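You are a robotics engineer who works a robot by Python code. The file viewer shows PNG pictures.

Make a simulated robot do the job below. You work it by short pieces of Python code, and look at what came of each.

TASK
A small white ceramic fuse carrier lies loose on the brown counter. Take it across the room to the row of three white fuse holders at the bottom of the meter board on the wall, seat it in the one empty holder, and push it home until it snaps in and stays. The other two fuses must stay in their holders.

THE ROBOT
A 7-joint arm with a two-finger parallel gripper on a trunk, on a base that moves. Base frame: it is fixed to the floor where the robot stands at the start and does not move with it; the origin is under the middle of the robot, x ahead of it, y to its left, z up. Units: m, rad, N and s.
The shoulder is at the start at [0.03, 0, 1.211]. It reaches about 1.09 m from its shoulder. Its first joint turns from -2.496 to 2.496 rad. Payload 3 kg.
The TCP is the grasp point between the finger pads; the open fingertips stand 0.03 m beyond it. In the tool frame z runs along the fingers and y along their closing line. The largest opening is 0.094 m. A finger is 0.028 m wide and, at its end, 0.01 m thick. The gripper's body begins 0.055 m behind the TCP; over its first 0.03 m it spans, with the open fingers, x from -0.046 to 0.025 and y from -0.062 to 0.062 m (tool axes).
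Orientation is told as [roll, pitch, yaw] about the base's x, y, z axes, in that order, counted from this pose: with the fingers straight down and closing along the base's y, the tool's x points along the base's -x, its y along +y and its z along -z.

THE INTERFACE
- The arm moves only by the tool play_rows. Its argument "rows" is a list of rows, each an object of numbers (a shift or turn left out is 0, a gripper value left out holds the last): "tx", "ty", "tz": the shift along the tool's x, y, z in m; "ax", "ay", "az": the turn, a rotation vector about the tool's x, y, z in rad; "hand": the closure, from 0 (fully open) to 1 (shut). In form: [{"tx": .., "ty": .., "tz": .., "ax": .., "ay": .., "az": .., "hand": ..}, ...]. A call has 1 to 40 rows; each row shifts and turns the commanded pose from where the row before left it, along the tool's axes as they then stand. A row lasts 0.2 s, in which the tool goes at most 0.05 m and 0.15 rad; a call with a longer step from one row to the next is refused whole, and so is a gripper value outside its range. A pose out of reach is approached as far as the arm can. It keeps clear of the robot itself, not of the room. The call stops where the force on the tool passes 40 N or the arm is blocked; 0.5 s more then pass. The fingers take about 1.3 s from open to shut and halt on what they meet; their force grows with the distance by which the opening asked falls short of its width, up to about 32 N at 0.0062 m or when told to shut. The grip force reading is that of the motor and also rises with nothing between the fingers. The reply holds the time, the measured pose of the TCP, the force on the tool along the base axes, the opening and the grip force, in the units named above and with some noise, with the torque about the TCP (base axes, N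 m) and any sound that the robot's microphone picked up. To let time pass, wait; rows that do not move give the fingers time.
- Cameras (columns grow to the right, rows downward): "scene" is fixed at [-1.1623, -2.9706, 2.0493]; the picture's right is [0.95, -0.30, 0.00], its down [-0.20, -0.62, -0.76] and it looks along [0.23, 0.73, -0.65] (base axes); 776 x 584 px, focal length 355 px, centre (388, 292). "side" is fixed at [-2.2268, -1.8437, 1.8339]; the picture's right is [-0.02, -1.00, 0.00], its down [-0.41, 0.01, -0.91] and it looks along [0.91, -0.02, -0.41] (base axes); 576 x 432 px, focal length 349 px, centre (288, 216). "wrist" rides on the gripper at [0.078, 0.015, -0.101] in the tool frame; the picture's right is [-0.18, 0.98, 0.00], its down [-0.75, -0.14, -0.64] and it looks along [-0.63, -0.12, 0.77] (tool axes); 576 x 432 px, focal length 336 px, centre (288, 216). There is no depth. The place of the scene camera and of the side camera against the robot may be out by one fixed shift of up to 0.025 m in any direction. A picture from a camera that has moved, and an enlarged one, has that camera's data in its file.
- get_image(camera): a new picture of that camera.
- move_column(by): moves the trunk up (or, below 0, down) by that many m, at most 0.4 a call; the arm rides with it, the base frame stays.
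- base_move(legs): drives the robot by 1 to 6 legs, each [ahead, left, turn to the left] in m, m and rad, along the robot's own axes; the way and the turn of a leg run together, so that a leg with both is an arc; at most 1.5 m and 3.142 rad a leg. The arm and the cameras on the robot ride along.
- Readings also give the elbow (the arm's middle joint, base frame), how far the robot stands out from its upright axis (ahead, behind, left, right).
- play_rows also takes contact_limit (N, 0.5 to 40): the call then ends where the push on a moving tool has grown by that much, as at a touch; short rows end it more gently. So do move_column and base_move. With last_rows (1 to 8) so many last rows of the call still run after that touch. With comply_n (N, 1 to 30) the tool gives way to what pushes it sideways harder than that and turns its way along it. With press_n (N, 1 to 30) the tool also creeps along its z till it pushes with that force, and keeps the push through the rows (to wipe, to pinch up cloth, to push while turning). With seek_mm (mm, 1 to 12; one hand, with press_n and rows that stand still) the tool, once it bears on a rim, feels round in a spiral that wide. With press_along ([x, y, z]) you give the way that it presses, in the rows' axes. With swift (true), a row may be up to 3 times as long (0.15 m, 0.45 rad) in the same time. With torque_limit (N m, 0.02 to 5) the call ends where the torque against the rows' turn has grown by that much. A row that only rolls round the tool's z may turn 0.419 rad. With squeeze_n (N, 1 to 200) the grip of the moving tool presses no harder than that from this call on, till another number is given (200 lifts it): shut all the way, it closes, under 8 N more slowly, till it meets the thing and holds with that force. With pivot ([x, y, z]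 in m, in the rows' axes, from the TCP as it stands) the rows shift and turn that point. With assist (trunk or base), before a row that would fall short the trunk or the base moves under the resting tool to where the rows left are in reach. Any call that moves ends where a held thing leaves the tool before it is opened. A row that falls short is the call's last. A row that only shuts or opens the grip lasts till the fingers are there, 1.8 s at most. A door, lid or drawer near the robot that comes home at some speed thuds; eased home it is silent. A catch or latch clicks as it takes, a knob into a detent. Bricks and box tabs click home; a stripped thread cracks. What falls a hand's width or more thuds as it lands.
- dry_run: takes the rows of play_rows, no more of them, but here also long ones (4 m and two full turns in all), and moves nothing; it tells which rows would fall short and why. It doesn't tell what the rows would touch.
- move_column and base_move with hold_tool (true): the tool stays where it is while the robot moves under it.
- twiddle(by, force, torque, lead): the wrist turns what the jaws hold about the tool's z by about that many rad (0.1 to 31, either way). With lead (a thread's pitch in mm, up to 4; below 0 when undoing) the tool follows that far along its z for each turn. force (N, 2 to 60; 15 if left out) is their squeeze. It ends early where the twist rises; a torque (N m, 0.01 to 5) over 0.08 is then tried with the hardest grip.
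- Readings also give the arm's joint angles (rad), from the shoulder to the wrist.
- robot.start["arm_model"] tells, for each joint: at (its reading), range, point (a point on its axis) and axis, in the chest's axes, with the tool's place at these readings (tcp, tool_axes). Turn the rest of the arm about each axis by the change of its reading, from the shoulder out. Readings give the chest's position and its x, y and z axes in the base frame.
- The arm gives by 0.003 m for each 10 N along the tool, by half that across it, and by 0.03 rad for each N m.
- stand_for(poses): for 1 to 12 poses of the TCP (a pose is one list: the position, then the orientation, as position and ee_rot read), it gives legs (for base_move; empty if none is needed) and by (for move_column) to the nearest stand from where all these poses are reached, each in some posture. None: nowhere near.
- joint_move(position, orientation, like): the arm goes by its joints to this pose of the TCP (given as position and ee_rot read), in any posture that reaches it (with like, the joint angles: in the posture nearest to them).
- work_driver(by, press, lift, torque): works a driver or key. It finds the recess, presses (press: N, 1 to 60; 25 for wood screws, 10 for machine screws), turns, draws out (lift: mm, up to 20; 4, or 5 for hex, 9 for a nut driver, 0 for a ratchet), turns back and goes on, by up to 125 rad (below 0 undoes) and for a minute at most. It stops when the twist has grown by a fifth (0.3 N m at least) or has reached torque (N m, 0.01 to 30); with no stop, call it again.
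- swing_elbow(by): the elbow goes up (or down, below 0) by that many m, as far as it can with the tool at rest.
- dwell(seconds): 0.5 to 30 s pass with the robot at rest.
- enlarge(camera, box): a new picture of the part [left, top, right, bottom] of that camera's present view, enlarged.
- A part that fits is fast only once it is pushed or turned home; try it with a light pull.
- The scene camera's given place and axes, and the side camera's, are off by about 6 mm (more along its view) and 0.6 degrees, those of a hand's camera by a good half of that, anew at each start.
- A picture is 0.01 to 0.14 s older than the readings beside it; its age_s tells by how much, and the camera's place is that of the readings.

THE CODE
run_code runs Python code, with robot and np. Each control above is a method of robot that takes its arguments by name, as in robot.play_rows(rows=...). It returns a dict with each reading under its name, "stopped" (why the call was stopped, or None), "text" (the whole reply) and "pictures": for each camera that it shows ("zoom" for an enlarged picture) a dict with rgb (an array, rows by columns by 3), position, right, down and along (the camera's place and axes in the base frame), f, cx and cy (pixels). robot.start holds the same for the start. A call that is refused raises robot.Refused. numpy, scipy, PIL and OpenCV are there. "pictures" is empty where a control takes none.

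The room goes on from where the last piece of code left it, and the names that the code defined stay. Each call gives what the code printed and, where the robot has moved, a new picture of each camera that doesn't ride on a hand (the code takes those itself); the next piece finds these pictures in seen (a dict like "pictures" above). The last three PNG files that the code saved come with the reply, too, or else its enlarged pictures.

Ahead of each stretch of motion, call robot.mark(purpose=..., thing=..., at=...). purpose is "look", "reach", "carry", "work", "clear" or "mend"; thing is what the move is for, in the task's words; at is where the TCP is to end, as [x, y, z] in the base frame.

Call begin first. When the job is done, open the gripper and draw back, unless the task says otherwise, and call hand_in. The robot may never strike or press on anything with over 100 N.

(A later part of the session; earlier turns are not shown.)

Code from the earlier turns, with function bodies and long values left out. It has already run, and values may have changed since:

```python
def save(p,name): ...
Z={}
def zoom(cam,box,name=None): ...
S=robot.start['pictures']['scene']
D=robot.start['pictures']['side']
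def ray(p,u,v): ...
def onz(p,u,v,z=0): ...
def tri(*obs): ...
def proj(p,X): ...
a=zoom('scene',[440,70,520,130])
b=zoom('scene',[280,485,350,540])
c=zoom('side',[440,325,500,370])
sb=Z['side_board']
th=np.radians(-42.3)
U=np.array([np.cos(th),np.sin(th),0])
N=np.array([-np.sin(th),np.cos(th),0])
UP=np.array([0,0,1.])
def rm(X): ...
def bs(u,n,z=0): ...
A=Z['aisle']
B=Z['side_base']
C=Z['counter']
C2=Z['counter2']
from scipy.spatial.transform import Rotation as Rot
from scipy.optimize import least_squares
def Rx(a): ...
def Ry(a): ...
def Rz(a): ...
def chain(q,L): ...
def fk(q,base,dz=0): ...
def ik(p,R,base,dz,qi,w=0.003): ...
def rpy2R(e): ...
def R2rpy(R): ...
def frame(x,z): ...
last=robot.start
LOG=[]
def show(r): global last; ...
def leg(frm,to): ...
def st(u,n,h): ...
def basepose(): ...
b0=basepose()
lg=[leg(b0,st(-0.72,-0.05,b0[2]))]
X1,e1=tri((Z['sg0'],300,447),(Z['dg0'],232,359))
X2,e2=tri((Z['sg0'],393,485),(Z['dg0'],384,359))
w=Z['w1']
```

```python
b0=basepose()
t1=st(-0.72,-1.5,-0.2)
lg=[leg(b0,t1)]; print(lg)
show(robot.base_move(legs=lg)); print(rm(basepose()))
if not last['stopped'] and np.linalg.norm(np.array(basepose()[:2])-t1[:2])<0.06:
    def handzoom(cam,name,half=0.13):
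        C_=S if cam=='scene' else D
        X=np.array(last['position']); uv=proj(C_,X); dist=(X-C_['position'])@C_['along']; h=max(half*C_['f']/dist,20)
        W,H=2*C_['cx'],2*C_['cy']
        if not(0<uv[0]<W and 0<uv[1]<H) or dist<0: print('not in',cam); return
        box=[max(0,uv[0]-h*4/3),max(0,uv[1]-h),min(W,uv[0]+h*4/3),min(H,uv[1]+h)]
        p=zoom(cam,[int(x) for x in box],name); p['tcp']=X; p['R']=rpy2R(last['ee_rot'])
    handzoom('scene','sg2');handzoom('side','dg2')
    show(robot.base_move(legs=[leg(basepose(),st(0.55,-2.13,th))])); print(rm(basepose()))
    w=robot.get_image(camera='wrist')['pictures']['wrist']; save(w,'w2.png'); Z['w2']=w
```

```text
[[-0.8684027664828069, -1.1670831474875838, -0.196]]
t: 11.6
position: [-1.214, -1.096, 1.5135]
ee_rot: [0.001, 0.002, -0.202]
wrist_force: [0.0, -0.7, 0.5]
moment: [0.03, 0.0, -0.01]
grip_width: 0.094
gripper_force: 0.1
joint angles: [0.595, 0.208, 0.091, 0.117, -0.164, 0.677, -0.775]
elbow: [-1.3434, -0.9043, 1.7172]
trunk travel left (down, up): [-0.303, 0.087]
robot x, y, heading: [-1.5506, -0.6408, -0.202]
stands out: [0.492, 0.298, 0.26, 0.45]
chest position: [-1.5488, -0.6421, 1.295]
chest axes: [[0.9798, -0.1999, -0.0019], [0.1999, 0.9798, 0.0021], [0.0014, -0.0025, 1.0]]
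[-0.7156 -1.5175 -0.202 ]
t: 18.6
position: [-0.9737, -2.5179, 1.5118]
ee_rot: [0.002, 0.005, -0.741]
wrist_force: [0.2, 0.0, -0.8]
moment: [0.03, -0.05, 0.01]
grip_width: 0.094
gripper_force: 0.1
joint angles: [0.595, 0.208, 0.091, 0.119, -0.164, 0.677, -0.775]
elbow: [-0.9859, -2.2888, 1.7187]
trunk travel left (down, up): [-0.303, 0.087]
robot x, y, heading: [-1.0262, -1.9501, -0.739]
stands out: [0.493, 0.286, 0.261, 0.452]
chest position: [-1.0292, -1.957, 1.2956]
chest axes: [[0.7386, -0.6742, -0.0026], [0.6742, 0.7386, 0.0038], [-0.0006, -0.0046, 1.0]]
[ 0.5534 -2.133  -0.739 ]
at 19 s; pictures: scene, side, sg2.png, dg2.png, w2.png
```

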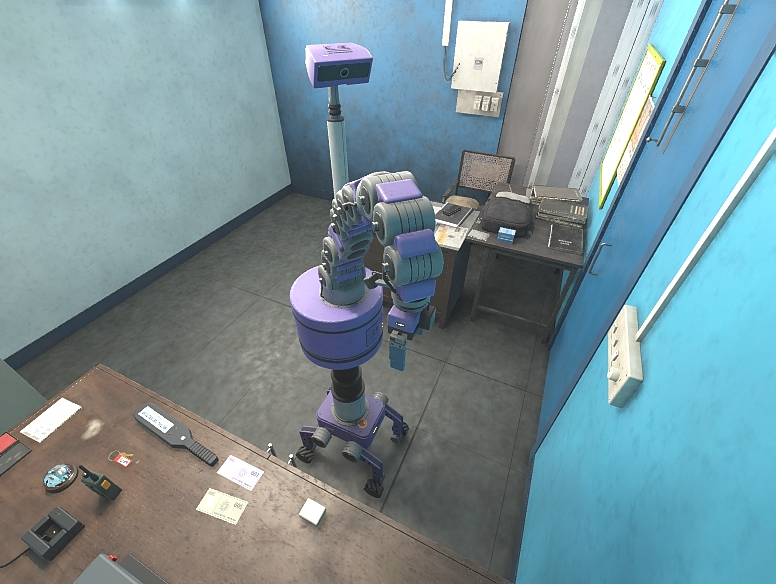

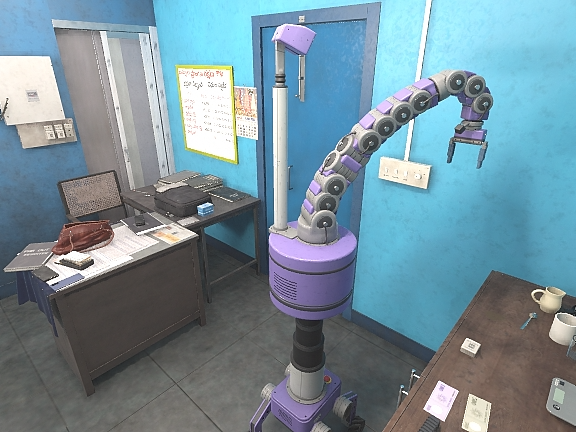

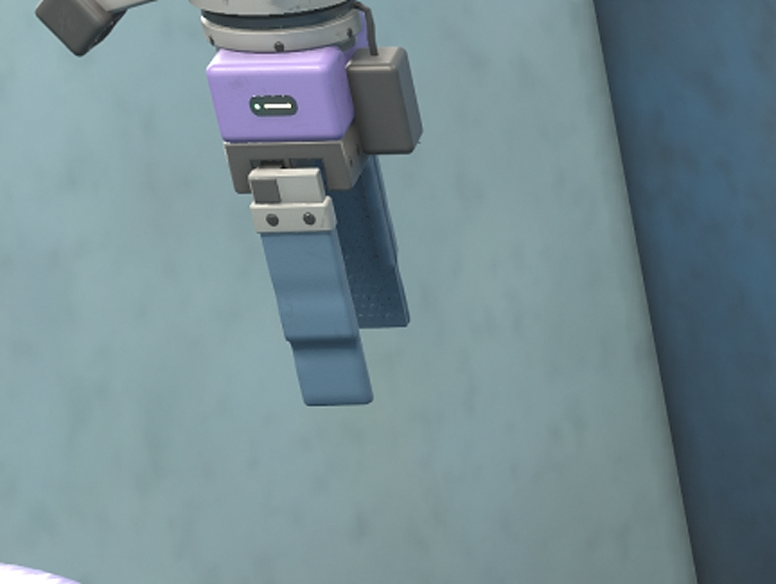

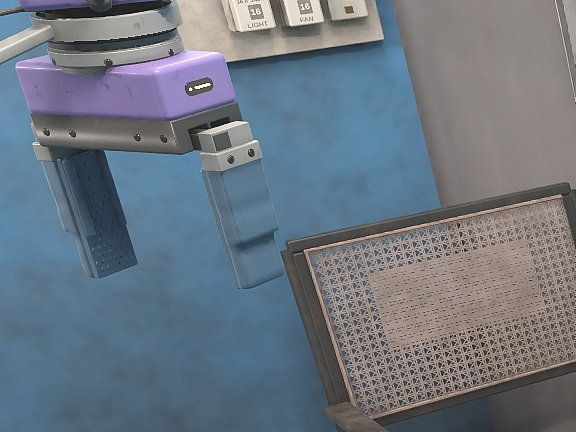

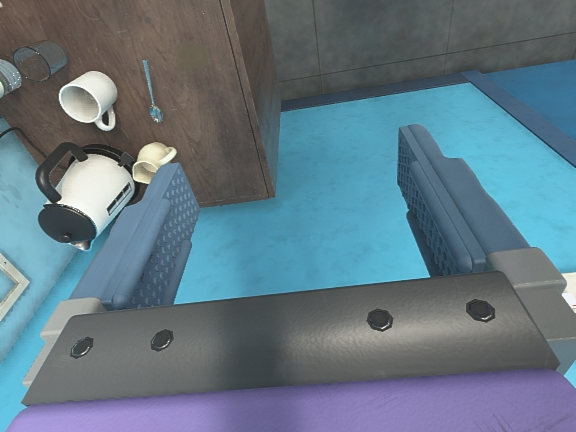

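```python
handzoom('scene','sg3',0.08);handzoom('side','dg3',0.09)
```

```text
at 19 s; pictures: sg3.png, dg3.png
```

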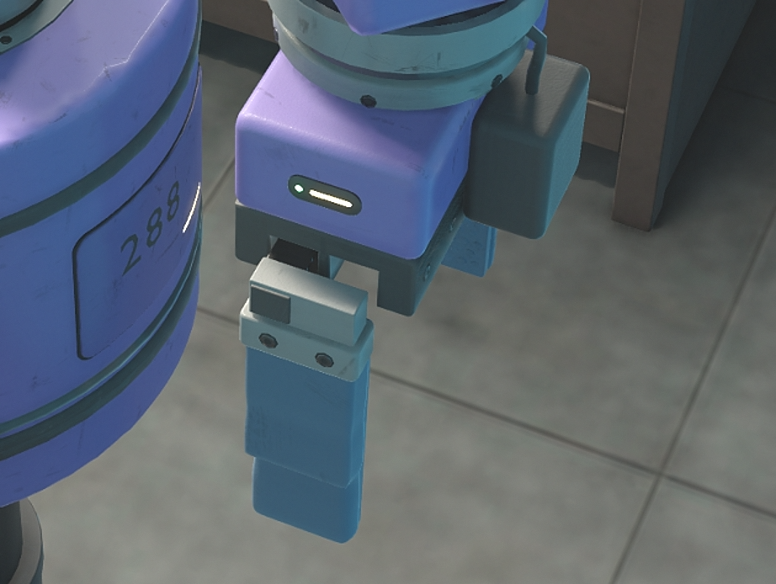

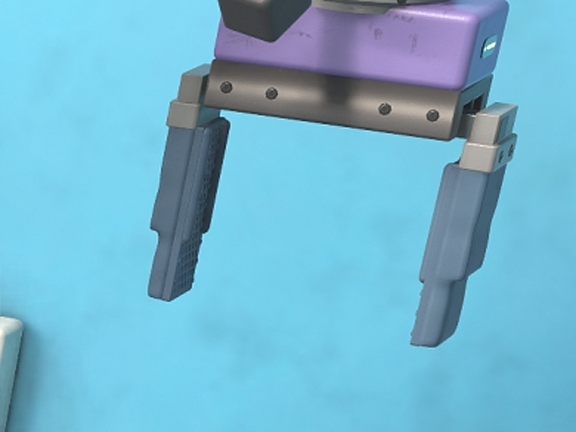

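```python
for k in ('sg0','dg0'): Z[k]['tcp']=np.array(robot.start['position']); Z[k]['R']=rpy2R(robot.start['ee_rot'])
tip={'sg0':(395,486),'dg0':(387,360),'sg2':(338,404),'dg2':(263,283),'sg3':(301,527),'dg3':(446,339)}
scr={'sg0':(429,328),'dg0':(375.5,237),'sg2':(291,219),'dg2':(241,156.5),'sg3':(296,350),'dg3':(508,152)}
HP=[('screwL',(372,271),(234,188)),('screwF',(452,282),(317,181)),('screwS',(534,293),(398,174)),('clipU',(528,339),(404,211)),('clipD',(520,386),(413,248)),('16L',(359,349),(259,252)),('16F',(438,360),(341,243)),('screwB',(587,245),(411,131)),('screwM',(544,131),(341,50))]
CP=[('16',(346,280),(303,201)),('c1',(319,143),(203,215)),('c2',(503,238),(258,125)),('c3',(405,420),(392,183)),('c4',(218,308),(338,282))]
ties=[(n,(a,*x),(sb,*y)) for n,x,y in HP]+[(n,(b,*x),(c,*y)) for n,x,y in CP]+[('note',(C,272,233),(C2,232,303)),('note',(C,181,404),(C2,363,361)),('h1',(C,291,146),(C2,139,318)),('deskFL',(A,66,297),(B,84,254)),('deskFR',(A,446,392),(B,343,148)),('chairTL',(A,463,66),(B,99,56)),('book',(A,115,207),(B,6,207))]
def adj(p,x):
    R=Rot.from_rotvec(x[:3]).as_matrix(); o=dict(p)
    for k in('right','down','along'): o[k]=R@p[k]
    o['position']=p['position']+x[3:6]; return o
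def fix(p,x=None):
    x=XC if x is None else x
    y=(x[:6] if p['position'][2]>2 else x[6:12]).copy(); y[3:]+=x[12:15]; return adj(p,y)
def ang(p,uv,X): return (proj(p,X)-uv)/p['f']
def res(x):
    r=[x[:3]/.01,x[3:6]/.007,x[6:9]/.01,x[9:12]/.007,x[12:15]/.012,(x[15:18]-[0,-.062,-.047])/[.0005,.003,.01]]
    for k in tip:
        p=fix(Z[k],x); d=np.linalg.norm(p['tcp']-p['position']); sg=np.hypot(.0003,.001/d)
        r.append(ang(p,tip[k],p['tcp']+p['R']@[0,-.057,.03])/sg); r.append(ang(p,scr[k],p['tcp']+p['R']@x[15:18])/sg)
    for n,o1,o2 in ties:
        p1,p2=fix(o1[0],x),fix(o2[0],x); X,_=tri((p1,*o1[1:]),(p2,*o2[1:])); sg=.003 if n[0]=='c' and len(n)==2 else .0008
        r+= [ang(p1,o1[1:],X)/sg,ang(p2,o2[1:],X)/sg]
    return np.concatenate(r)
s=least_squares(res,np.r_[np.zeros(15),0,-.062,-.047],x_scale=0.01); XC=s.x; print(XC,s.cost,s.fun[18:42].round(1))
for n,o1,o2 in ties:
    X,e=tri((fix(o1[0]),*o1[1:]),(fix(o2[0]),*o2[1:])); print(n,X,rm(X),e)
```

```text
[-0.0047 -0.0034 -0.0127 -0.0028 -0.0012 -0.0011 -0.0009 -0.001   0.0006
  0.002   0.0031  0.0029 -0.0023  0.0057  0.0052 -0.0003 -0.0648 -0.0485] 9.256789974254243 [ 0.4  0.2  0.7 -0.   1.2 -0.3 -1.   0.4 -0.9  0.2 -1.   0.1  1.  -0.3
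 -0.8  0.2 -0.  -0.6  0.3  0.6 -1.5 -0.2  0.5 -0.2]
screwL [0.6347 0.0121 1.343 ] [0.4613 0.4361 1.343 ] [0.0003, 0.0003]
screwF [ 0.6868 -0.0367  1.3407] [0.5327 0.435  1.3407] [0.0, 0.0]
screwS [ 0.7392 -0.0862  1.3386] [0.6048 0.4337 1.3386] [0.0003, 0.0003]
clipU [ 0.7466 -0.0786  1.3004] [0.6051 0.4444 1.3004] [0.0, 0.0]
clipD [ 0.7477 -0.0776  1.2627] [0.6053 0.4458 1.2627] [0.0004, 0.0004]
16L [ 0.626  -0.0005  1.2834] [0.4633 0.421  1.2834] [0.0, 0.0]
16F [ 0.6774 -0.05    1.282 ] [0.5346 0.4189 1.282 ] [0.0, 0.0]
screwB [ 0.7862 -0.0825  1.3729] [0.637  0.4681 1.3729] [0.0002, 0.0002]
screwM [ 0.735  -0.0639  1.4589] [0.5866 0.4474 1.4589] [0.0001, 0.0001]
16 [-1.2601 -2.5372  0.8727] [ 0.7755 -2.7247  0.8727] [0.0003, 0.0003]
c1 [-1.2623 -2.498   0.8685] [ 0.7476 -2.6972  0.8685] [0.0003, 0.0003]
c2 [-1.2172 -2.5404  0.8709] [ 0.8095 -2.6981  0.8709] [0.0005, 0.0005]
c3 [-1.2506 -2.5766  0.8723] [ 0.8091 -2.7474  0.8723] [0.0002, 0.0002]
c4 [-1.296  -2.5323  0.8689] [ 0.7457 -2.7452  0.8689] [0.0006, 0.0006]
note [-1.3895 -2.3652  0.8494] [ 0.564  -2.6845  0.8494] [0.0001, 0.0001]
note [-1.478  -2.4946  0.8483] [ 0.5857 -2.8398  0.8483] [0.0, 0.0]
h1 [-1.3721 -2.2513  0.8023] [ 0.5003 -2.5886  0.8023] [0.0006, 0.0006]
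deskFL [-0.7673 -0.6608  0.75  ] [-0.1228 -1.0051  0.75  ] [0.0012, 0.0012]
deskFR [-0.1233 -1.2765  0.7553] [ 0.7679 -1.0271  0.7553] [0.0003, 0.0003]
chairTL [0.5607 0.016  0.9097] [0.404  0.3892 0.9097] [0.0003, 0.0003]
book [-0.5588 -0.2993  0.7786] [-0.2119 -0.5975  0.7786] [0.0008, 0.0008]
at 19 s; pictures: none, as the robot has not moved
```

```python
import warnings; warnings.filterwarnings('ignore')
from math import comb
def cur(): return np.array(last['position']),rpy2R(last['ee_rot'])
def path_rows(p1,R1=None,via=(),n=None,hand=None,h0=None,p0=None,Rs=None,vmax=0.04,wmax=0.12,rot_end=1.0):
    pc_,Rc=cur(); p0=pc_ if p0 is None else p0; Rs=Rc if Rs is None else Rs; R1=Rs if R1 is None else R1
    cp=np.array([p0,*via,p1]); k=len(cp)-1; ts=np.linspace(0,1,400)
    cv=sum(comb(k,i)*((1-ts)**(k-i)*ts**i)[:,None]*cp[i] for i in range(k+1))
    sl=np.r_[0,np.cumsum(np.linalg.norm(np.diff(cv,axis=0),axis=1))]+ts*1e-9
    rv=Rot.from_matrix(Rs.T@R1).as_rotvec()
    if n is None: n=int(min(40,max(3,np.ceil(1.5*max(sl[-1]/vmax,np.linalg.norm(rv)/wmax/rot_end)))))
    rows=[];pp,Rp=p0,Rs;poses=[]
    for i in range(1,n+1):
        t=i/n; s=3*t*t-2*t**3; tr=min(1,t/rot_end); sr=3*tr*tr-2*tr**3
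        p=np.array([np.interp(s*sl[-1],sl,cv[:,j]) for j in range(3)]); R=Rs@Rot.from_rotvec(rv*sr).as_matrix()
        d=Rp.T@(p-pp); w=Rot.from_matrix(Rp.T@R).as_rotvec()
        row=dict(zip(('tx','ty','tz','ax','ay','az'),map(float,np.r_[d,w])))
        if hand is not None: row['hand']=float(hand if h0 is None else h0+(hand-h0)*s)
        rows.append(row);pp,Rp=p,R;poses.append((p,R))
    path_rows.poses=poses
    return rows
def wpic(name):
    w=robot.get_image(camera='wrist')['pictures']['wrist']; save(w,name+'.png'); w['tcp'],w['R']=cur(); Z[name]=w; return w
pre=bs(0.778,-2.722,0.945); Rg=frame(-U,-UP)
rows=path_rows(pre,Rg,via=[bs(0.80,-2.71,1.25)],hand=0.2,h0=0,vmax=0.045)
d=robot.dry_run(rows=rows); print(len(rows),d['text'])
```

```text
22 every row is in reach
at 19 s; pictures: scene, side
```

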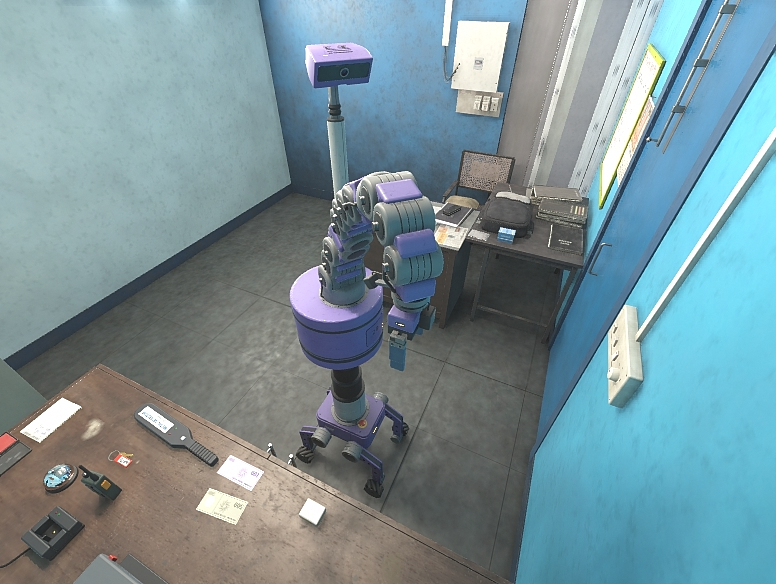

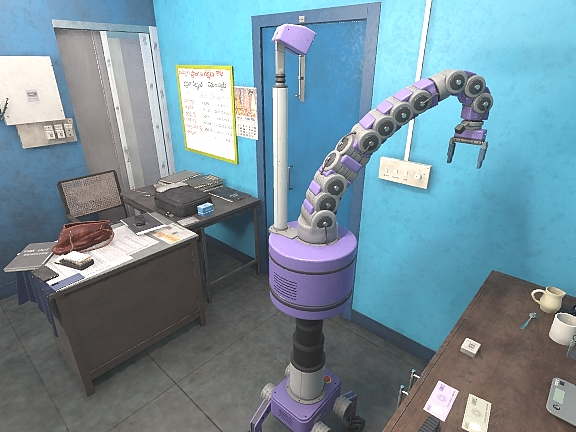

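```python
robot.mark(purpose='reach',thing='white ceramic fuse carrier',at=[float(v) for v in bs(0.778,-2.722,0.884)])
show(robot.play_rows(rows=rows)); print(rm(last['position']))
wpic('w3'); handzoom('scene','sg4',0.11);handzoom('side','dg4',0.11)
```

```text
t: 23.9
position: [-1.256, -2.5357, 0.9466]
ee_rot: [-0.001, -0.006, -0.739]
wrist_force: [-0.5, 0.7, 0.8]
moment: [-0.02, 0.0, 0.0]
grip_width: 0.0761
gripper_force: 0.1
joint angles: [0.827, 0.483, 0.316, 0.208, -0.086, 0.279, -1.401]
elbow: [-1.1751, -2.4024, 1.3535]
joints allow a turn about the tool's z of: [4.538, -1.745]
trunk travel left (down, up): [-0.303, 0.087]
robot x, y, heading: [-1.0261, -1.9497, -0.739]
stands out: [0.282, 0.286, 0.262, 0.644]
chest position: [-1.0307, -1.9547, 1.2953]
chest axes: [[0.7387, -0.6741, -0.0013], [0.6741, 0.7386, 0.0035], [-0.0014, -0.0035, 1.0]]
[ 0.7776 -2.7208  0.9466]
at 24 s; pictures: scene, side, w3.png, sg4.png, dg4.png
```

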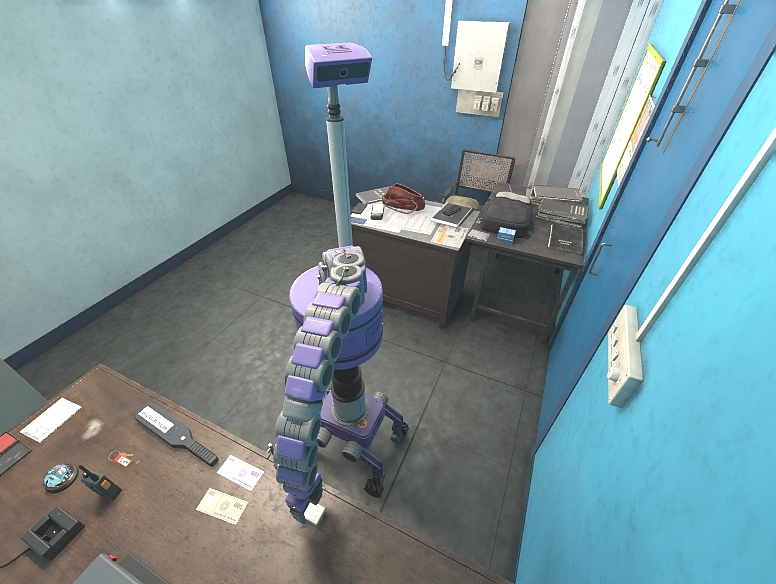

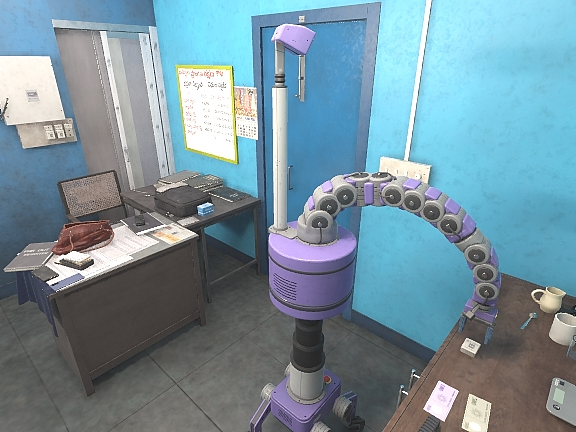

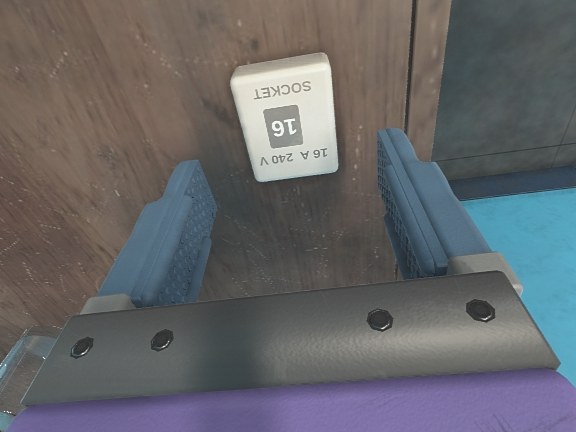

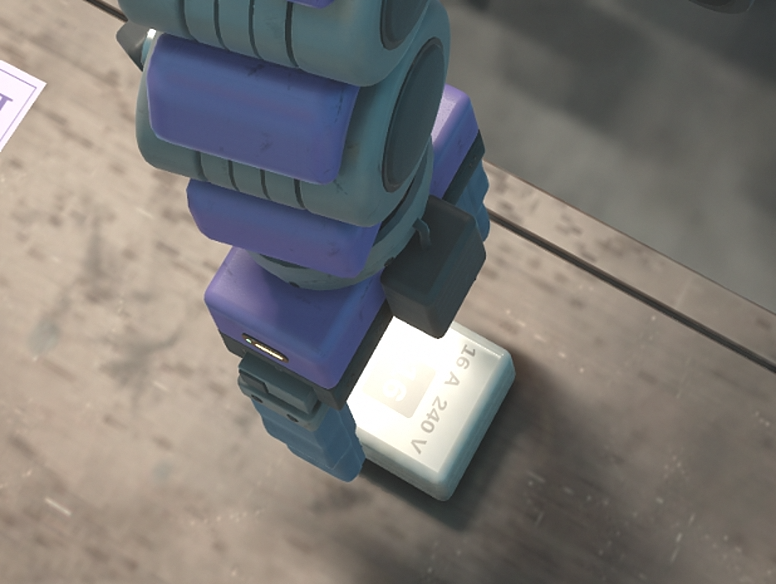

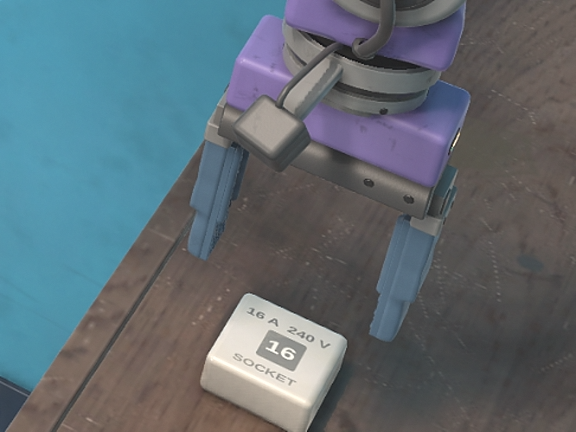

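```python
def wz(box,name):
    p=zoom('wrist',box,name); p['tcp'],p['R']=cur(); return p
wz([186,40,386,190],'w3c'); wz([130,145,270,250],'w3l'); wz([340,115,480,220],'w3r')
for k in ('w2','w3','w3c','w3l'):
    p=Z[k]; print(p['R'].T@(p['position']-p['tcp']),p['R'].T@p['right'],p['R'].T@p['down'],p['R'].T@p['along'])
```

```text
Traceback (most recent call last):
  File "code17", line 5, in <module>
    p=Z[k]; print(p['R'].T@(p['position']-p['tcp']),p['R'].T@p['right'],p['R'].T@p['down'],p['R'].T@p['along'])
                  ~^^^^^
KeyError: 'R'
at 24 s; pictures: w3c.png, w3l.png, w3r.png
```

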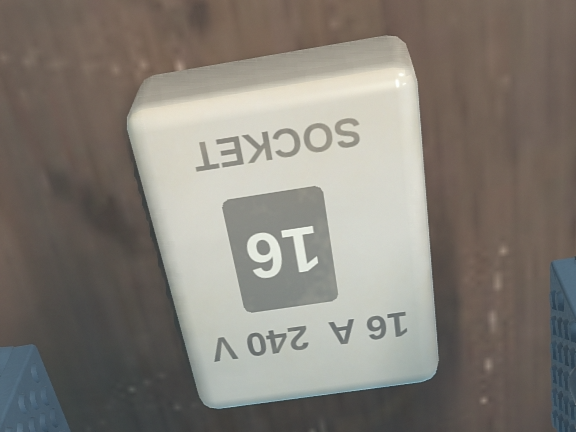

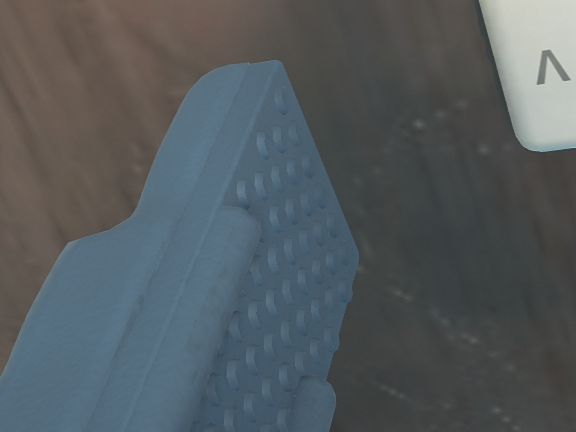

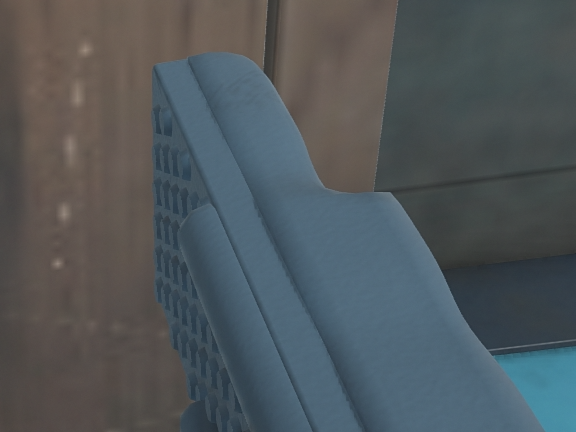

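```python
for k in ('w3','w3c','w3l'):
    p=Z[k]; print(p['R'].T@(p['position']-p['tcp']),p['R'].T@p['right'],p['R'].T@p['down'],p['R'].T@p['along'])
p=Z['w3l']; 
for k,sg in (('w3l',-1),('w3r',1)):
    p=Z[k]
    for x in (0.014,-0.014): print(k,proj(p,p['tcp']+p['R']@[x,sg*0.038,0.03]))
p=fix(Z['dg4']); print(proj(p,p['tcp']+p['R']@[0.014,-0.038,0.03]),proj(p,p['tcp']+p['R']@[0.014,0.038,0.03]),p['f']/np.linalg.norm(p['tcp']-p['position'])/1000)
p=fix(Z['sg4']); print(proj(p,p['tcp']+p['R']@[0,-0.0558,-0.0485]),p['f']/np.linalg.norm(p['tcp']-p['position'])/1000)
wc=Z['w3c']
lab=[((339,300),(284,171),(400,262)),((241,313),(349,193),(362,334)),((221,200),(330,239),(292,298)),((322,185),(264,215),(331,227))]
for x,y,z in lab:
    X,e=tri((wc,*x),(fix(Z['c']),*y),(fix(b),*z)); print(rm(X),e, rm(onz(wc,*x,0.872)))
for uv in [(128,130),(199,398),(438,368),(417,80),(215,408),(425,381)]: print(rm(onz(wc,*uv,0.869)))
for uv in [(152,75),(390,36)]: print(rm(onz(wc,*uv,0.850)))
```

```text
[ 0.0777  0.0139 -0.101 ] [-0.1833  0.9831 -0.0013] [-0.7546 -0.1415 -0.6407] [-0.63   -0.1165  0.7678]
[ 0.0777  0.0139 -0.101 ] [-0.1833  0.9831 -0.0013] [-0.7546 -0.1415 -0.6407] [-0.63   -0.1165  0.7678]
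[ 0.0777  0.0139 -0.101 ] [-0.1833  0.9831 -0.0013] [-0.7546 -0.1415 -0.6407] [-0.63   -0.1165  0.7678]
w3l [278.7339  24.1807]
w3l [361.6678 230.3482]
w3r [138.7946  22.7071]
w3r [144.3395 254.767 ]
[366.5807 331.7033] [207.5926 260.4598] 1.6588684209462634
[274.3495 408.6382] 2.247654223588571
[ 0.7885 -2.7149  0.8738] [0.003, 0.0022, 0.0014] [ 0.7929 -2.7148  0.872 ]
[ 0.7885 -2.7343  0.8753] [0.0016, 0.0012, 0.001] [ 0.7921 -2.7348  0.872 ]
[ 0.7658 -2.7343  0.8731] [0.0023, 0.0011, 0.0015] [ 0.7683 -2.7333  0.872 ]
[ 0.7657 -2.7149  0.8718] [0.0032, 0.002, 0.0017] [ 0.769  -2.7143  0.872 ]
[ 0.7536 -2.7473  0.869 ]
[ 0.8125 -2.7489  0.869 ]
[ 0.8145 -2.6965  0.869 ]
[ 0.7547 -2.6949  0.869 ]
[ 0.8157 -2.7461  0.869 ]
[ 0.8172 -2.6996  0.869 ]
[ 0.7502 -2.744   0.85  ]
[ 0.7517 -2.6978  0.85  ]
at 24 s; pictures: none, as the robot has not moved
```

```python
WP=np.array([0.078,0.015,-0.101]); al=np.array([-0.630,-0.1175,0.7676]); al/=np.linalg.norm(al); rt=np.cross(al,[0,0,1.]); rt/=np.linalg.norm(rt); dn=np.cross(al,rt)
print(rt,dn)
def wfix(p,x=None,tcp=None,R=None):
    x=XW if x is None else x; tcp=p['tcp'] if tcp is None else tcp; R=p['R'] if R is None else R
    Q=R@Rot.from_rotvec(x[:3]).as_matrix(); o=dict(p); o.update(position=tcp+R@(WP+x[3:6]),right=Q@rt,down=Q@dn,along=Q@al); return o
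bscr={'w3':[(481,310.5),(380,320),(162,340),(82,348)],'dg3':[(226,88),(271,93),(385,109),(432,116)],'dg2':[(46,131),(73,133),(137,137),(164,139)],'dg4':[None,None,(369,183),(409,199)]}
tip['dg4']=(395,332); tip['sg4']=(319,467); scr['sg4']=(276,408)
def res2(x):
    xc=x[:18];xw=x[18:24];sx,sa,sb_,sz=x[24:28];cu,cn,cz,ca,lw,lh=x[28:34]
    r=[res(xc),xw[:3]/.006,xw[3:]/.004]
    for k,obs in bscr.items():
        p=wfix(Z[k],xw) if k[0]=='w' else fix(Z[k],xc); d=np.linalg.norm(p['tcp']-p['position'])
        for y,uv in zip((sb_,sa,-sa,-sb_),obs):
            if uv: r.append(ang(p,uv,p['tcp']+p['R']@[sx,y,sz])/(.003 if k[0]=='w' else .0012/d))
    for k,sg,obs in (('w3l',-1,[(281,59),(359,256)]),('w3r',1,[(153,64),(156,299)])):
        p=wfix(Z[k],xw)
        for xx,uv in zip((.0135,-.0135),obs): r.append(ang(p,uv,p['tcp']+p['R']@[xx,sg*.038,.03])/.004)
    Rl=Rz(th+ca); c0=bs(cu,cn,cz)
    for (i,j),obs in zip([(1,1),(1,-1),(-1,-1),(-1,1)],lab):
        X=c0+Rl@[i*lh,j*lw,0]
        r+=[ang(wfix(wc,xw),obs[0],X)/.003,ang(fix(Z['c'],xc),obs[1],X)/.0008,ang(fix(b,xc),obs[2],X)/.0008]
    return np.concatenate(r)
s=least_squares(res2,np.r_[XC,np.zeros(6),.02,.024,.043,-.062,.777,-2.724,.872,0,.01,.012],x_scale=.01)
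XC=s.x[:18];XW=s.x[18:24];print(s.cost,XC,XW,s.x[24:28],s.x[28:]); print(s.fun[-60:].round(1))
w=wfix(wc)
for uv in [(128,130),(199,398),(438,368),(417,80),(215,408),(425,381)]: print(rm(onz(w,*uv,s.x[30]-0.002)))
for uv in [(152,75),(390,36)]: print(rm(onz(w,*uv,0.850)))
for n,o1,o2 in ties:
    X,e=tri((fix(o1[0]),*o1[1:]),(fix(o2[0]),*o2[1:])); print(n,rm(X),e)
```

```text
[-0.1833  0.983   0.    ] [-0.7546 -0.1407 -0.6409]
Traceback (most recent call last):
  File "code19", line 23, in <module>
    s=least_squares(res2,np.r_[XC,np.zeros(6),.02,.024,.043,-.062,.777,-2.724,.872,0,.01,.012],x_scale=.01)
  File "code19", line 10, in res2
    r=[res(xc),xw[:3]/.006,xw[3:]/.004]
       ~~~^^^^
  File "code14", line 19, in res
    r.append(ang(p,tip[k],p['tcp']+p['R']@[0,-.057,.03])/sg); r.append(ang(p,scr[k],p['tcp']+p['R']@x[15:18])/sg)
                                                                             ~~~^^^
KeyError: 'dg4'
at 24 s; pictures: none, as the robot has not moved
```

```python
opening={'dg4':0.076,'sg4':0.076}
def res(x):
    r=[x[:3]/.01,x[3:6]/.007,x[6:9]/.01,x[9:12]/.007,x[12:15]/.012,(x[15:18]-[0,-.062,-.047])/[.0005,.003,.01]]
    for k in tip:
        p=fix(Z[k],x); d=np.linalg.norm(p['tcp']-p['position']); sg=np.hypot(.0003,.001/d); o=np.array([0,(0.094-opening.get(k,0.094))/2,0])
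        r.append(ang(p,tip[k],p['tcp']+p['R']@(o+[0,-.057,.03]))/sg)
        if k in scr: r.append(ang(p,scr[k],p['tcp']+p['R']@(o+x[15:18]))/sg)
    for n,o1,o2 in ties:
        p1,p2=fix(o1[0],x),fix(o2[0],x); X,_=tri((p1,*o1[1:]),(p2,*o2[1:])); sg=.003 if n[0]=='c' and len(n)==2 else .0008
        r+= [ang(p1,o1[1:],X)/sg,ang(p2,o2[1:],X)/sg]
    return np.concatenate(r)
s=least_squares(res2,np.r_[XC,np.zeros(6),.02,.024,.043,-.062,.777,-2.724,.872,0,.01,.012],x_scale=.01); X2=s.x
XC=s.x[:18];XW=s.x[18:24];print(s.cost,XC,XW,s.x[24:28],s.x[28:]); print(s.fun[-60:].round(1))
w=wfix(wc)
for uv in [(128,130),(199,398),(438,368),(417,80),(215,408),(425,381)]: print(rm(onz(w,*uv,s.x[30]-0.002)))
for uv in [(152,75),(390,36)]: print(rm(onz(w,*uv,0.850)))
for n,o1,o2 in ties:
    X,e=tri((fix(o1[0]),*o1[1:]),(fix(o2[0]),*o2[1:])); print(n,rm(X),e)
```

```text
32.052975312572805 [-0.0046 -0.0035 -0.0125 -0.0023 -0.0012 -0.0008 -0.0018 -0.002   0.0007
  0.0016  0.0033  0.0023 -0.0022  0.0062  0.0044 -0.0004 -0.0641 -0.0482] [ 0.0085  0.0099 -0.0044  0.001  -0.0002  0.0022] [ 0.0225  0.0216  0.0393 -0.0628] [ 0.7758 -2.7243  0.8733 -0.0041  0.0096  0.0116]
[ 0.1  0.3  0.3  0.1  0.2  0.3 -0.1 -0.2  0.5  0.3  0.5  0.8  0.1  0.5
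  0.5  0.3 -0.2  0.9 -0.6  0.6 -0.5  0.4 -0.6  0.1  0.  -0.4  0.  -0.1
  0.5 -0.1  0.6 -0.  -1.3  0.2 -1.1 -2.1  0.3 -0.5  0.7 -0.2  0.2  0.6
  1.1  0.2 -0.1  2.   0.1  0.2 -1.1  0.7 -0.7  0.2 -0.  -0.8 -0.2 -0.3
  0.2 -1.6 -0.1 -0.3]
[ 0.7494 -2.7468  0.8713]
[ 0.8064 -2.748   0.8713]
[ 0.8078 -2.6971  0.8713]
[ 0.7501 -2.6957  0.8713]
[ 0.8095 -2.7452  0.8713]
[ 0.8105 -2.7001  0.8713]
[ 0.7466 -2.7443  0.85  ]
[ 0.7478 -2.6987  0.85  ]
screwL [0.4609 0.4359 1.3431] [0.0002, 0.0002]
screwF [0.5323 0.4348 1.3409] [0.0, 0.0]
screwS [0.6044 0.4335 1.3388] [0.0002, 0.0002]
clipU [0.6047 0.444  1.3007] [0.0, 0.0]
clipD [0.6049 0.4453 1.263 ] [0.0004, 0.0004]
16L [0.463  0.4206 1.2836] [0.0001, 0.0001]
16F [0.5343 0.4185 1.2822] [0.0, 0.0]
screwB [0.6366 0.4679 1.3731] [0.0003, 0.0003]
screwM [0.5862 0.4475 1.459 ] [0.0001, 0.0001]
16 [ 0.7758 -2.7242  0.8733] [0.0002, 0.0002]
c1 [ 0.7479 -2.6967  0.8691] [0.0002, 0.0002]
c2 [ 0.8097 -2.6976  0.8715] [0.0006, 0.0006]
c3 [ 0.8093 -2.7469  0.8729] [0.0003, 0.0003]
c4 [ 0.746  -2.7447  0.8694] [0.0007, 0.0007]
note [ 0.5644 -2.684   0.8497] [0.0, 0.0]
note [ 0.586  -2.8392  0.8486] [0.0002, 0.0002]
h1 [ 0.5007 -2.5881  0.8027] [0.0004, 0.0004]
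deskFL [-0.1223 -1.0058  0.7502] [0.0016, 0.0016]
deskFR [ 0.7679 -1.0279  0.7562] [0.0004, 0.0004]
chairTL [0.4039 0.3878 0.9102] [0.0004, 0.0004]
book [-0.2115 -0.5984  0.7787] [0.0004, 0.0004]
at 24 s; pictures: none, as the robot has not moved
```

```python
g=bs(0.778,-2.722,0.8855); Rg=Rz(-0.022)@frame(-U,-UP)
robot.mark(purpose='reach',thing='white ceramic fuse carrier',at=[float(v) for v in g])
rows=path_rows(g,Rg,n=6,hand=0.3,h0=0.2)+[{'hand':0.3},{'hand':1.0}]
show(robot.play_rows(rows=rows)); print(rm(last['position']))
wpic('w4'); handzoom('side','dg5',0.08)
```

```text
t: 26.4
position: [-1.2573, -2.5364, 0.8851]
ee_rot: [0.002, 0.005, -0.754]
wrist_force: [-1.1, 0.1, 2.2]
mean force: [-0.1, 0.29, 1.01]
moment: [-0.01, 0.0, 0.01]
grip_width: 0.0513
gripper_force: 31.7
joint angles: [0.848, 0.545, 0.279, 0.173, 0.04, 0.276, -1.419]
elbow: [-1.1714, -2.4127, 1.2974]
joints allow a turn about the tool's z of: [4.538, -2.094]
trunk travel left (down, up): [-0.303, 0.087]
robot x, y, heading: [-1.0261, -1.9497, -0.739]
stands out: [0.282, 0.286, 0.262, 0.644]
chest position: [-1.0305, -1.9546, 1.2953]
chest axes: [[0.7386, -0.6741, -0.0013], [0.6741, 0.7386, 0.0034], [-0.0013, -0.0034, 1.0]]
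[ 0.7771 -2.7222  0.8851]
at 26 s; pictures: scene, side, w4.png, dg5.png
```

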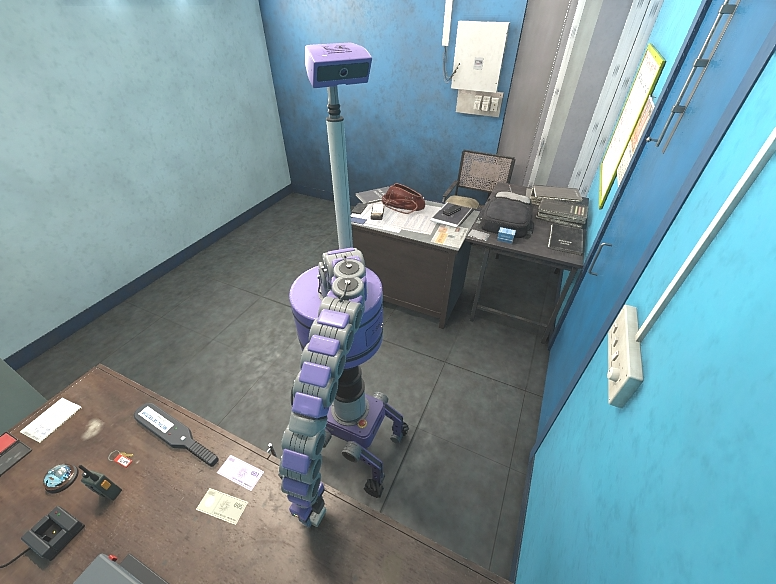

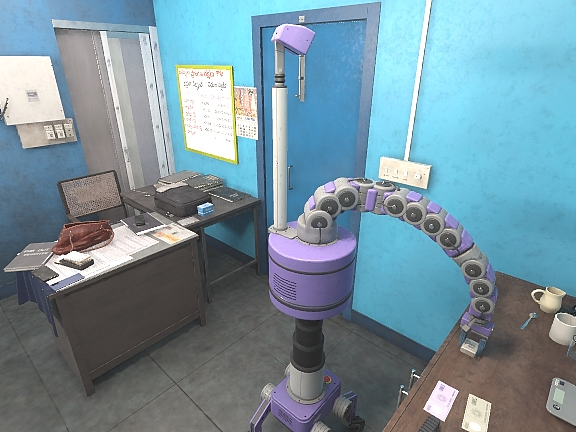

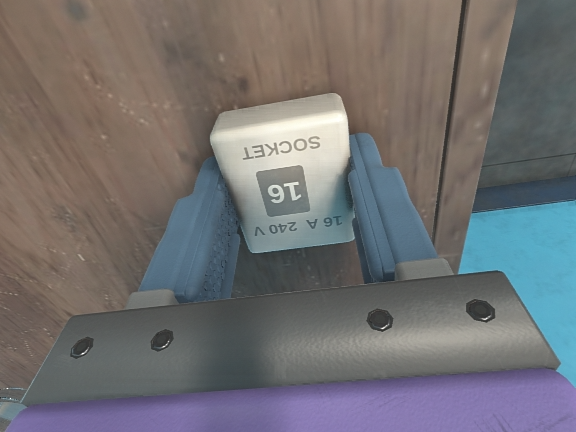

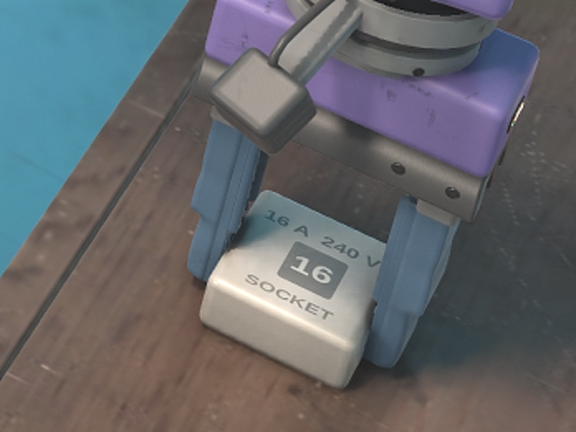

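```python
wz([166,82,406,262],'w4c')
th2=th-0.02; U2=Rz(-0.02)@U; N2=Rz(-0.02)@N
Rin=frame(-UP,N2)
p0,Rs=cur()
carry=bs(0.5534+0.57,-2.133+0.11,1.31)
def path_rows2(p1,R1,via,n,rot_start=0.0,**kw):
    path_rows(p1,R1,via=via,n=n); p0,Rs=cur(); rv=Rot.from_matrix(Rs.T@R1).as_rotvec(); rows=[];pp,Rp=p0,Rs;poses=[]
    for i,(p,_) in enumerate(path_rows.poses):
        t=max(0,((i+1)/n-rot_start)/(1-rot_start)); R=Rs@Rot.from_rotvec(rv*(3*t*t-2*t**3)).as_matrix()
        rows.append(dict(zip(('tx','ty','tz','ax','ay','az'),map(float,np.r_[Rp.T@(p-pp),Rot.from_matrix(Rp.T@R).as_rotvec()])))); pp,Rp=p,R; poses.append((p,R))
    return rows,poses
rows,poses=path_rows2(carry,frame(-UP,N),[p0+[0,0,0.28],bs(1.08,-2.5,1.31)],32,rot_start=0.15)
q=np.array(last['joint angles'])
for i,(p,R) in enumerate(poses):
    q,e=ik(p,R,basepose(),0,q)
    if i%3==1: print(rm(p).round(3),q.round(2),round(e,4))
print(max(np.linalg.norm([r['tx'],r['ty'],r['tz']]) for r in rows),max(np.linalg.norm([r['ax'],r['ay'],r['az']]) for r in rows))
print(robot.dry_run(rows=rows)['text'])
```

```text
[ 0.777 -2.722  0.896] [ 0.86  0.54  0.27  0.17  0.03  0.28 -1.41] 0.0
[ 0.783 -2.718  0.95 ] [ 0.81  0.49  0.32  0.19 -0.08  0.29 -1.38] 0.0
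[ 0.808 -2.696  1.034] [ 0.78  0.41  0.35  0.23 -0.2   0.32 -1.35] 0.0
[ 0.86  -2.644  1.124] [ 0.75  0.34  0.35  0.25 -0.18  0.38 -1.4 ] 0.0
[ 0.929 -2.558  1.198] [ 0.67  0.29  0.35  0.27 -0.06  0.44 -1.48] 0.0
[ 0.998 -2.449  1.251] [ 0.55  0.25  0.38  0.3   0.09  0.47 -1.58] 0.0
[ 1.053 -2.328  1.284] [ 0.38  0.24  0.42  0.32  0.25  0.48 -1.73] 0.0
[ 1.09  -2.212  1.301] [ 0.19  0.25  0.47  0.34  0.41  0.49 -1.93] 0.0
[ 1.112 -2.114  1.308] [ 0.    0.28  0.49  0.33  0.57  0.52 -2.13] 0.0
[ 1.121 -2.048  1.31 ] [-0.13  0.31  0.49  0.32  0.7   0.55 -2.28] 0.0
[ 1.123 -2.023  1.31 ] [-0.18  0.32  0.49  0.31  0.76  0.57 -2.33] 0.0
0.04673764877200046 0.11603702894439695
every row is in reach
at 26 s; pictures: scene, side, w4c.png
```

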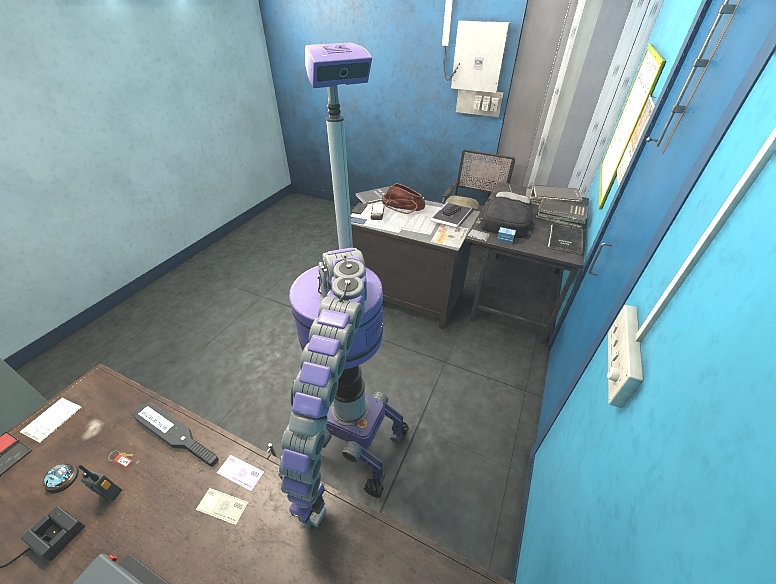

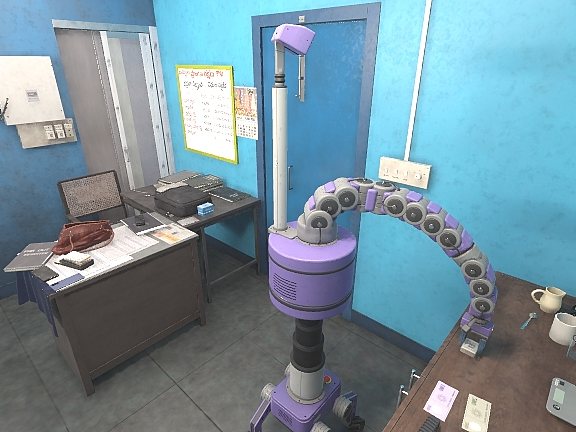

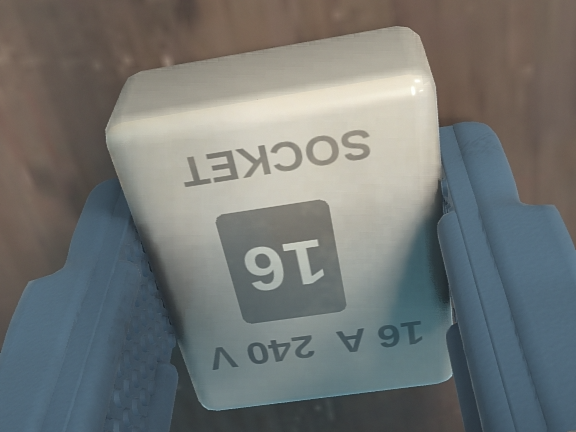

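```python
seat=bs(0.605,0.406,1.282)
robot.mark(purpose='carry',thing='white ceramic fuse carrier to the empty fuse holder',at=[float(v) for v in seat])
show(robot.play_rows(rows=rows)); print(rm(last['position'])); print(cur()[1])
wpic('w5'); wz([166,82,406,262],'w5c'); handzoom('side','dg6',0.08)
```

```text
t: 28.3
position: [-1.2273, -2.5373, 1.01]
ee_rot: [0.028, -0.025, -0.73]
wrist_force: [0.1, 0.7, 1.5]
moment: [0.02, 0.02, 0.0]
grip_width: 0.0379
gripper_force: 0.0
joint angles: [0.798, 0.421, 0.337, 0.239, -0.208, 0.297, -1.321]
elbow: [-1.1698, -2.3942, 1.4116]
joints allow a turn about the tool's z of: [4.538, -1.745]
trunk travel left (down, up): [-0.303, 0.087]
robot x, y, heading: [-1.0262, -1.9497, -0.739]
stands out: [0.298, 0.287, 0.262, 0.633]
chest position: [-1.0304, -1.9547, 1.2952]
chest axes: [[0.7387, -0.6741, -0.0015], [0.6741, 0.7387, 0.0034], [-0.0012, -0.0035, 1.0]]
stopped in row 8: the held thing left the tool; the commanded pose is now the measured one
STOPPED stopped in row 8: the held thing left the tool; the commanded pose is now the measured one
[ 0.7999 -2.7027  1.01  ]
[[-0.7449  0.6661  0.0373]
 [ 0.6667  0.7453  0.0042]
 [-0.025   0.028  -0.9993]]
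at 29 s; pictures: scene, side, w5.png, w5c.png, dg6.png
```

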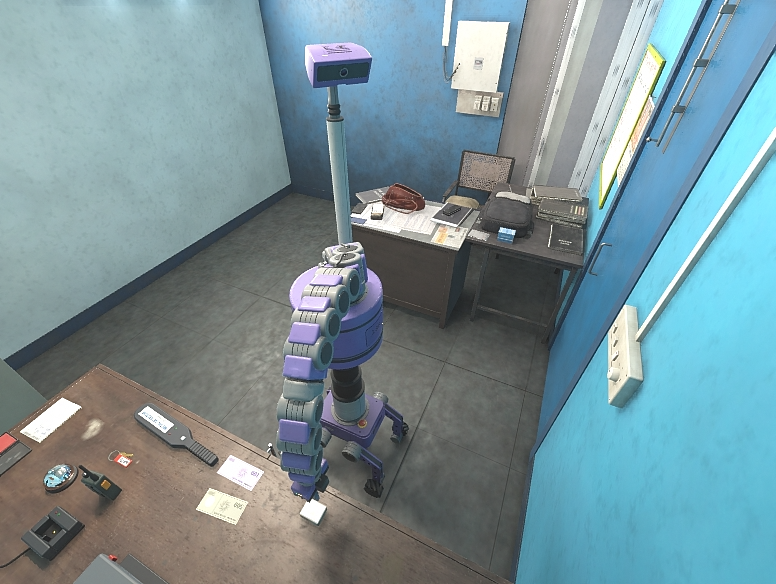

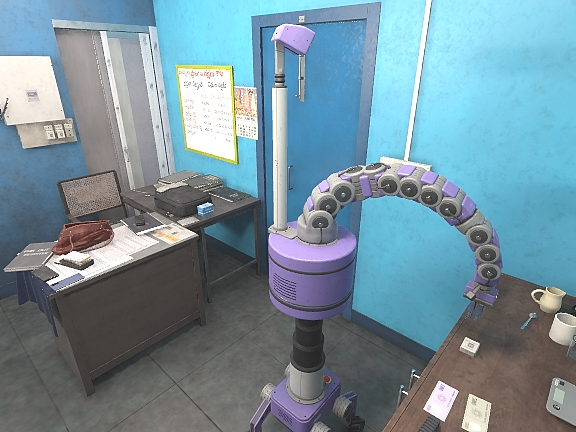

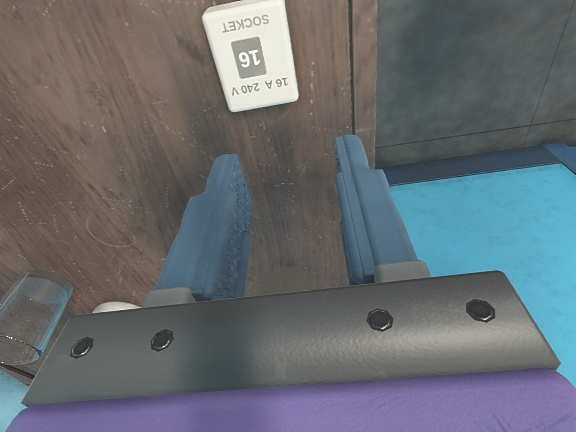

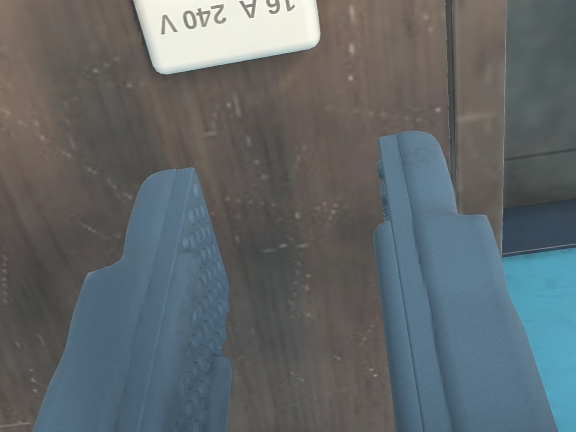

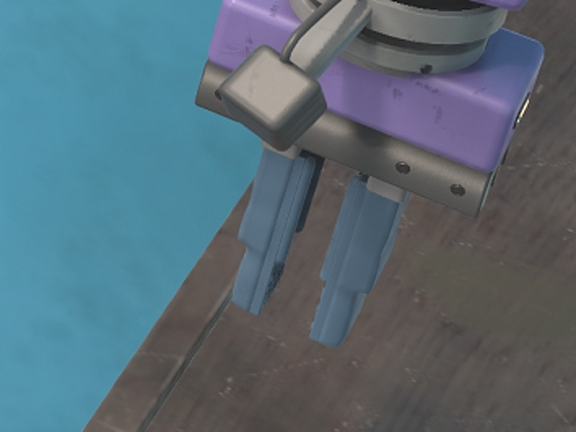

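```python
wz([170,0,330,120],'w5k'); wz([150,125,410,320],'w5f')
p=zoom('side',[445,328,495,366],'c_after')
def on_tool_plane(p,uv,axis,val):
    o,d=ray(p,*uv); o=p['R'].T@(o-p['tcp']); d=p['R'].T@d; return o+d*(val-o[axis])/d[axis]
p=wfix(Z['w3l'])
for uv in [(281,59),(222,207),(248,210),(260,230),(175,425),(112,425),(135,213),(68,241)]: print('L',on_tool_plane(p,uv,0,0.0135))
p=wfix(Z['w3r'])
for uv in [(153,64),(212,204),(190,212),(181,232),(245,425),(315,425)]: print('R',on_tool_plane(p,uv,0,0.0135))
p=wfix(Z['w4c'])
for uv in [(347,309),(243,324),(214,215),(327,198)]: print('lab',on_tool_plane(p,uv,2,0.012))
for uv in [(105,138),(198,398),(452,365),(436,85)]: print('edge',on_tool_plane(p,uv,2,0.015))
for uv in [(128,78),(419,38)]: print('back',on_tool_plane(p,uv,2,0.034))
```

```text
L [ 0.0135 -0.0383  0.0299]
L [ 0.0135 -0.0378  0.003 ]
L [ 0.0135 -0.0351  0.0019]
L [ 0.0135 -0.0331 -0.0016]
L [ 0.0135 -0.034  -0.0257]
L [ 0.0135 -0.0393 -0.0248]
L [ 0.0135 -0.0466  0.0042]
L [ 0.0135 -0.0522  0.0011]
R [0.0135 0.0387 0.03  ]
R [0.0135 0.0384 0.0031]
R [0.0135 0.0365 0.0024]
R [ 0.0135  0.0351 -0.0004]
R [ 0.0135  0.0343 -0.0253]
R [ 0.0135  0.0388 -0.0262]
lab [-0.0091  0.0073  0.012 ]
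lab [-0.0093 -0.0114  0.012 ]
lab [ 0.0137 -0.0111  0.012 ]
lab [0.0137 0.0073 0.012 ]
edge [ 0.0283 -0.025   0.015 ]
edge [-0.0288 -0.0251  0.015 ]
edge [-0.0284  0.025   0.015 ]
edge [0.028  0.0258 0.015 ]
back [ 0.0299 -0.0242  0.034 ]
back [0.0281 0.0254 0.034 ]
at 29 s; pictures: w5k.png, w5f.png, c_after.png
```

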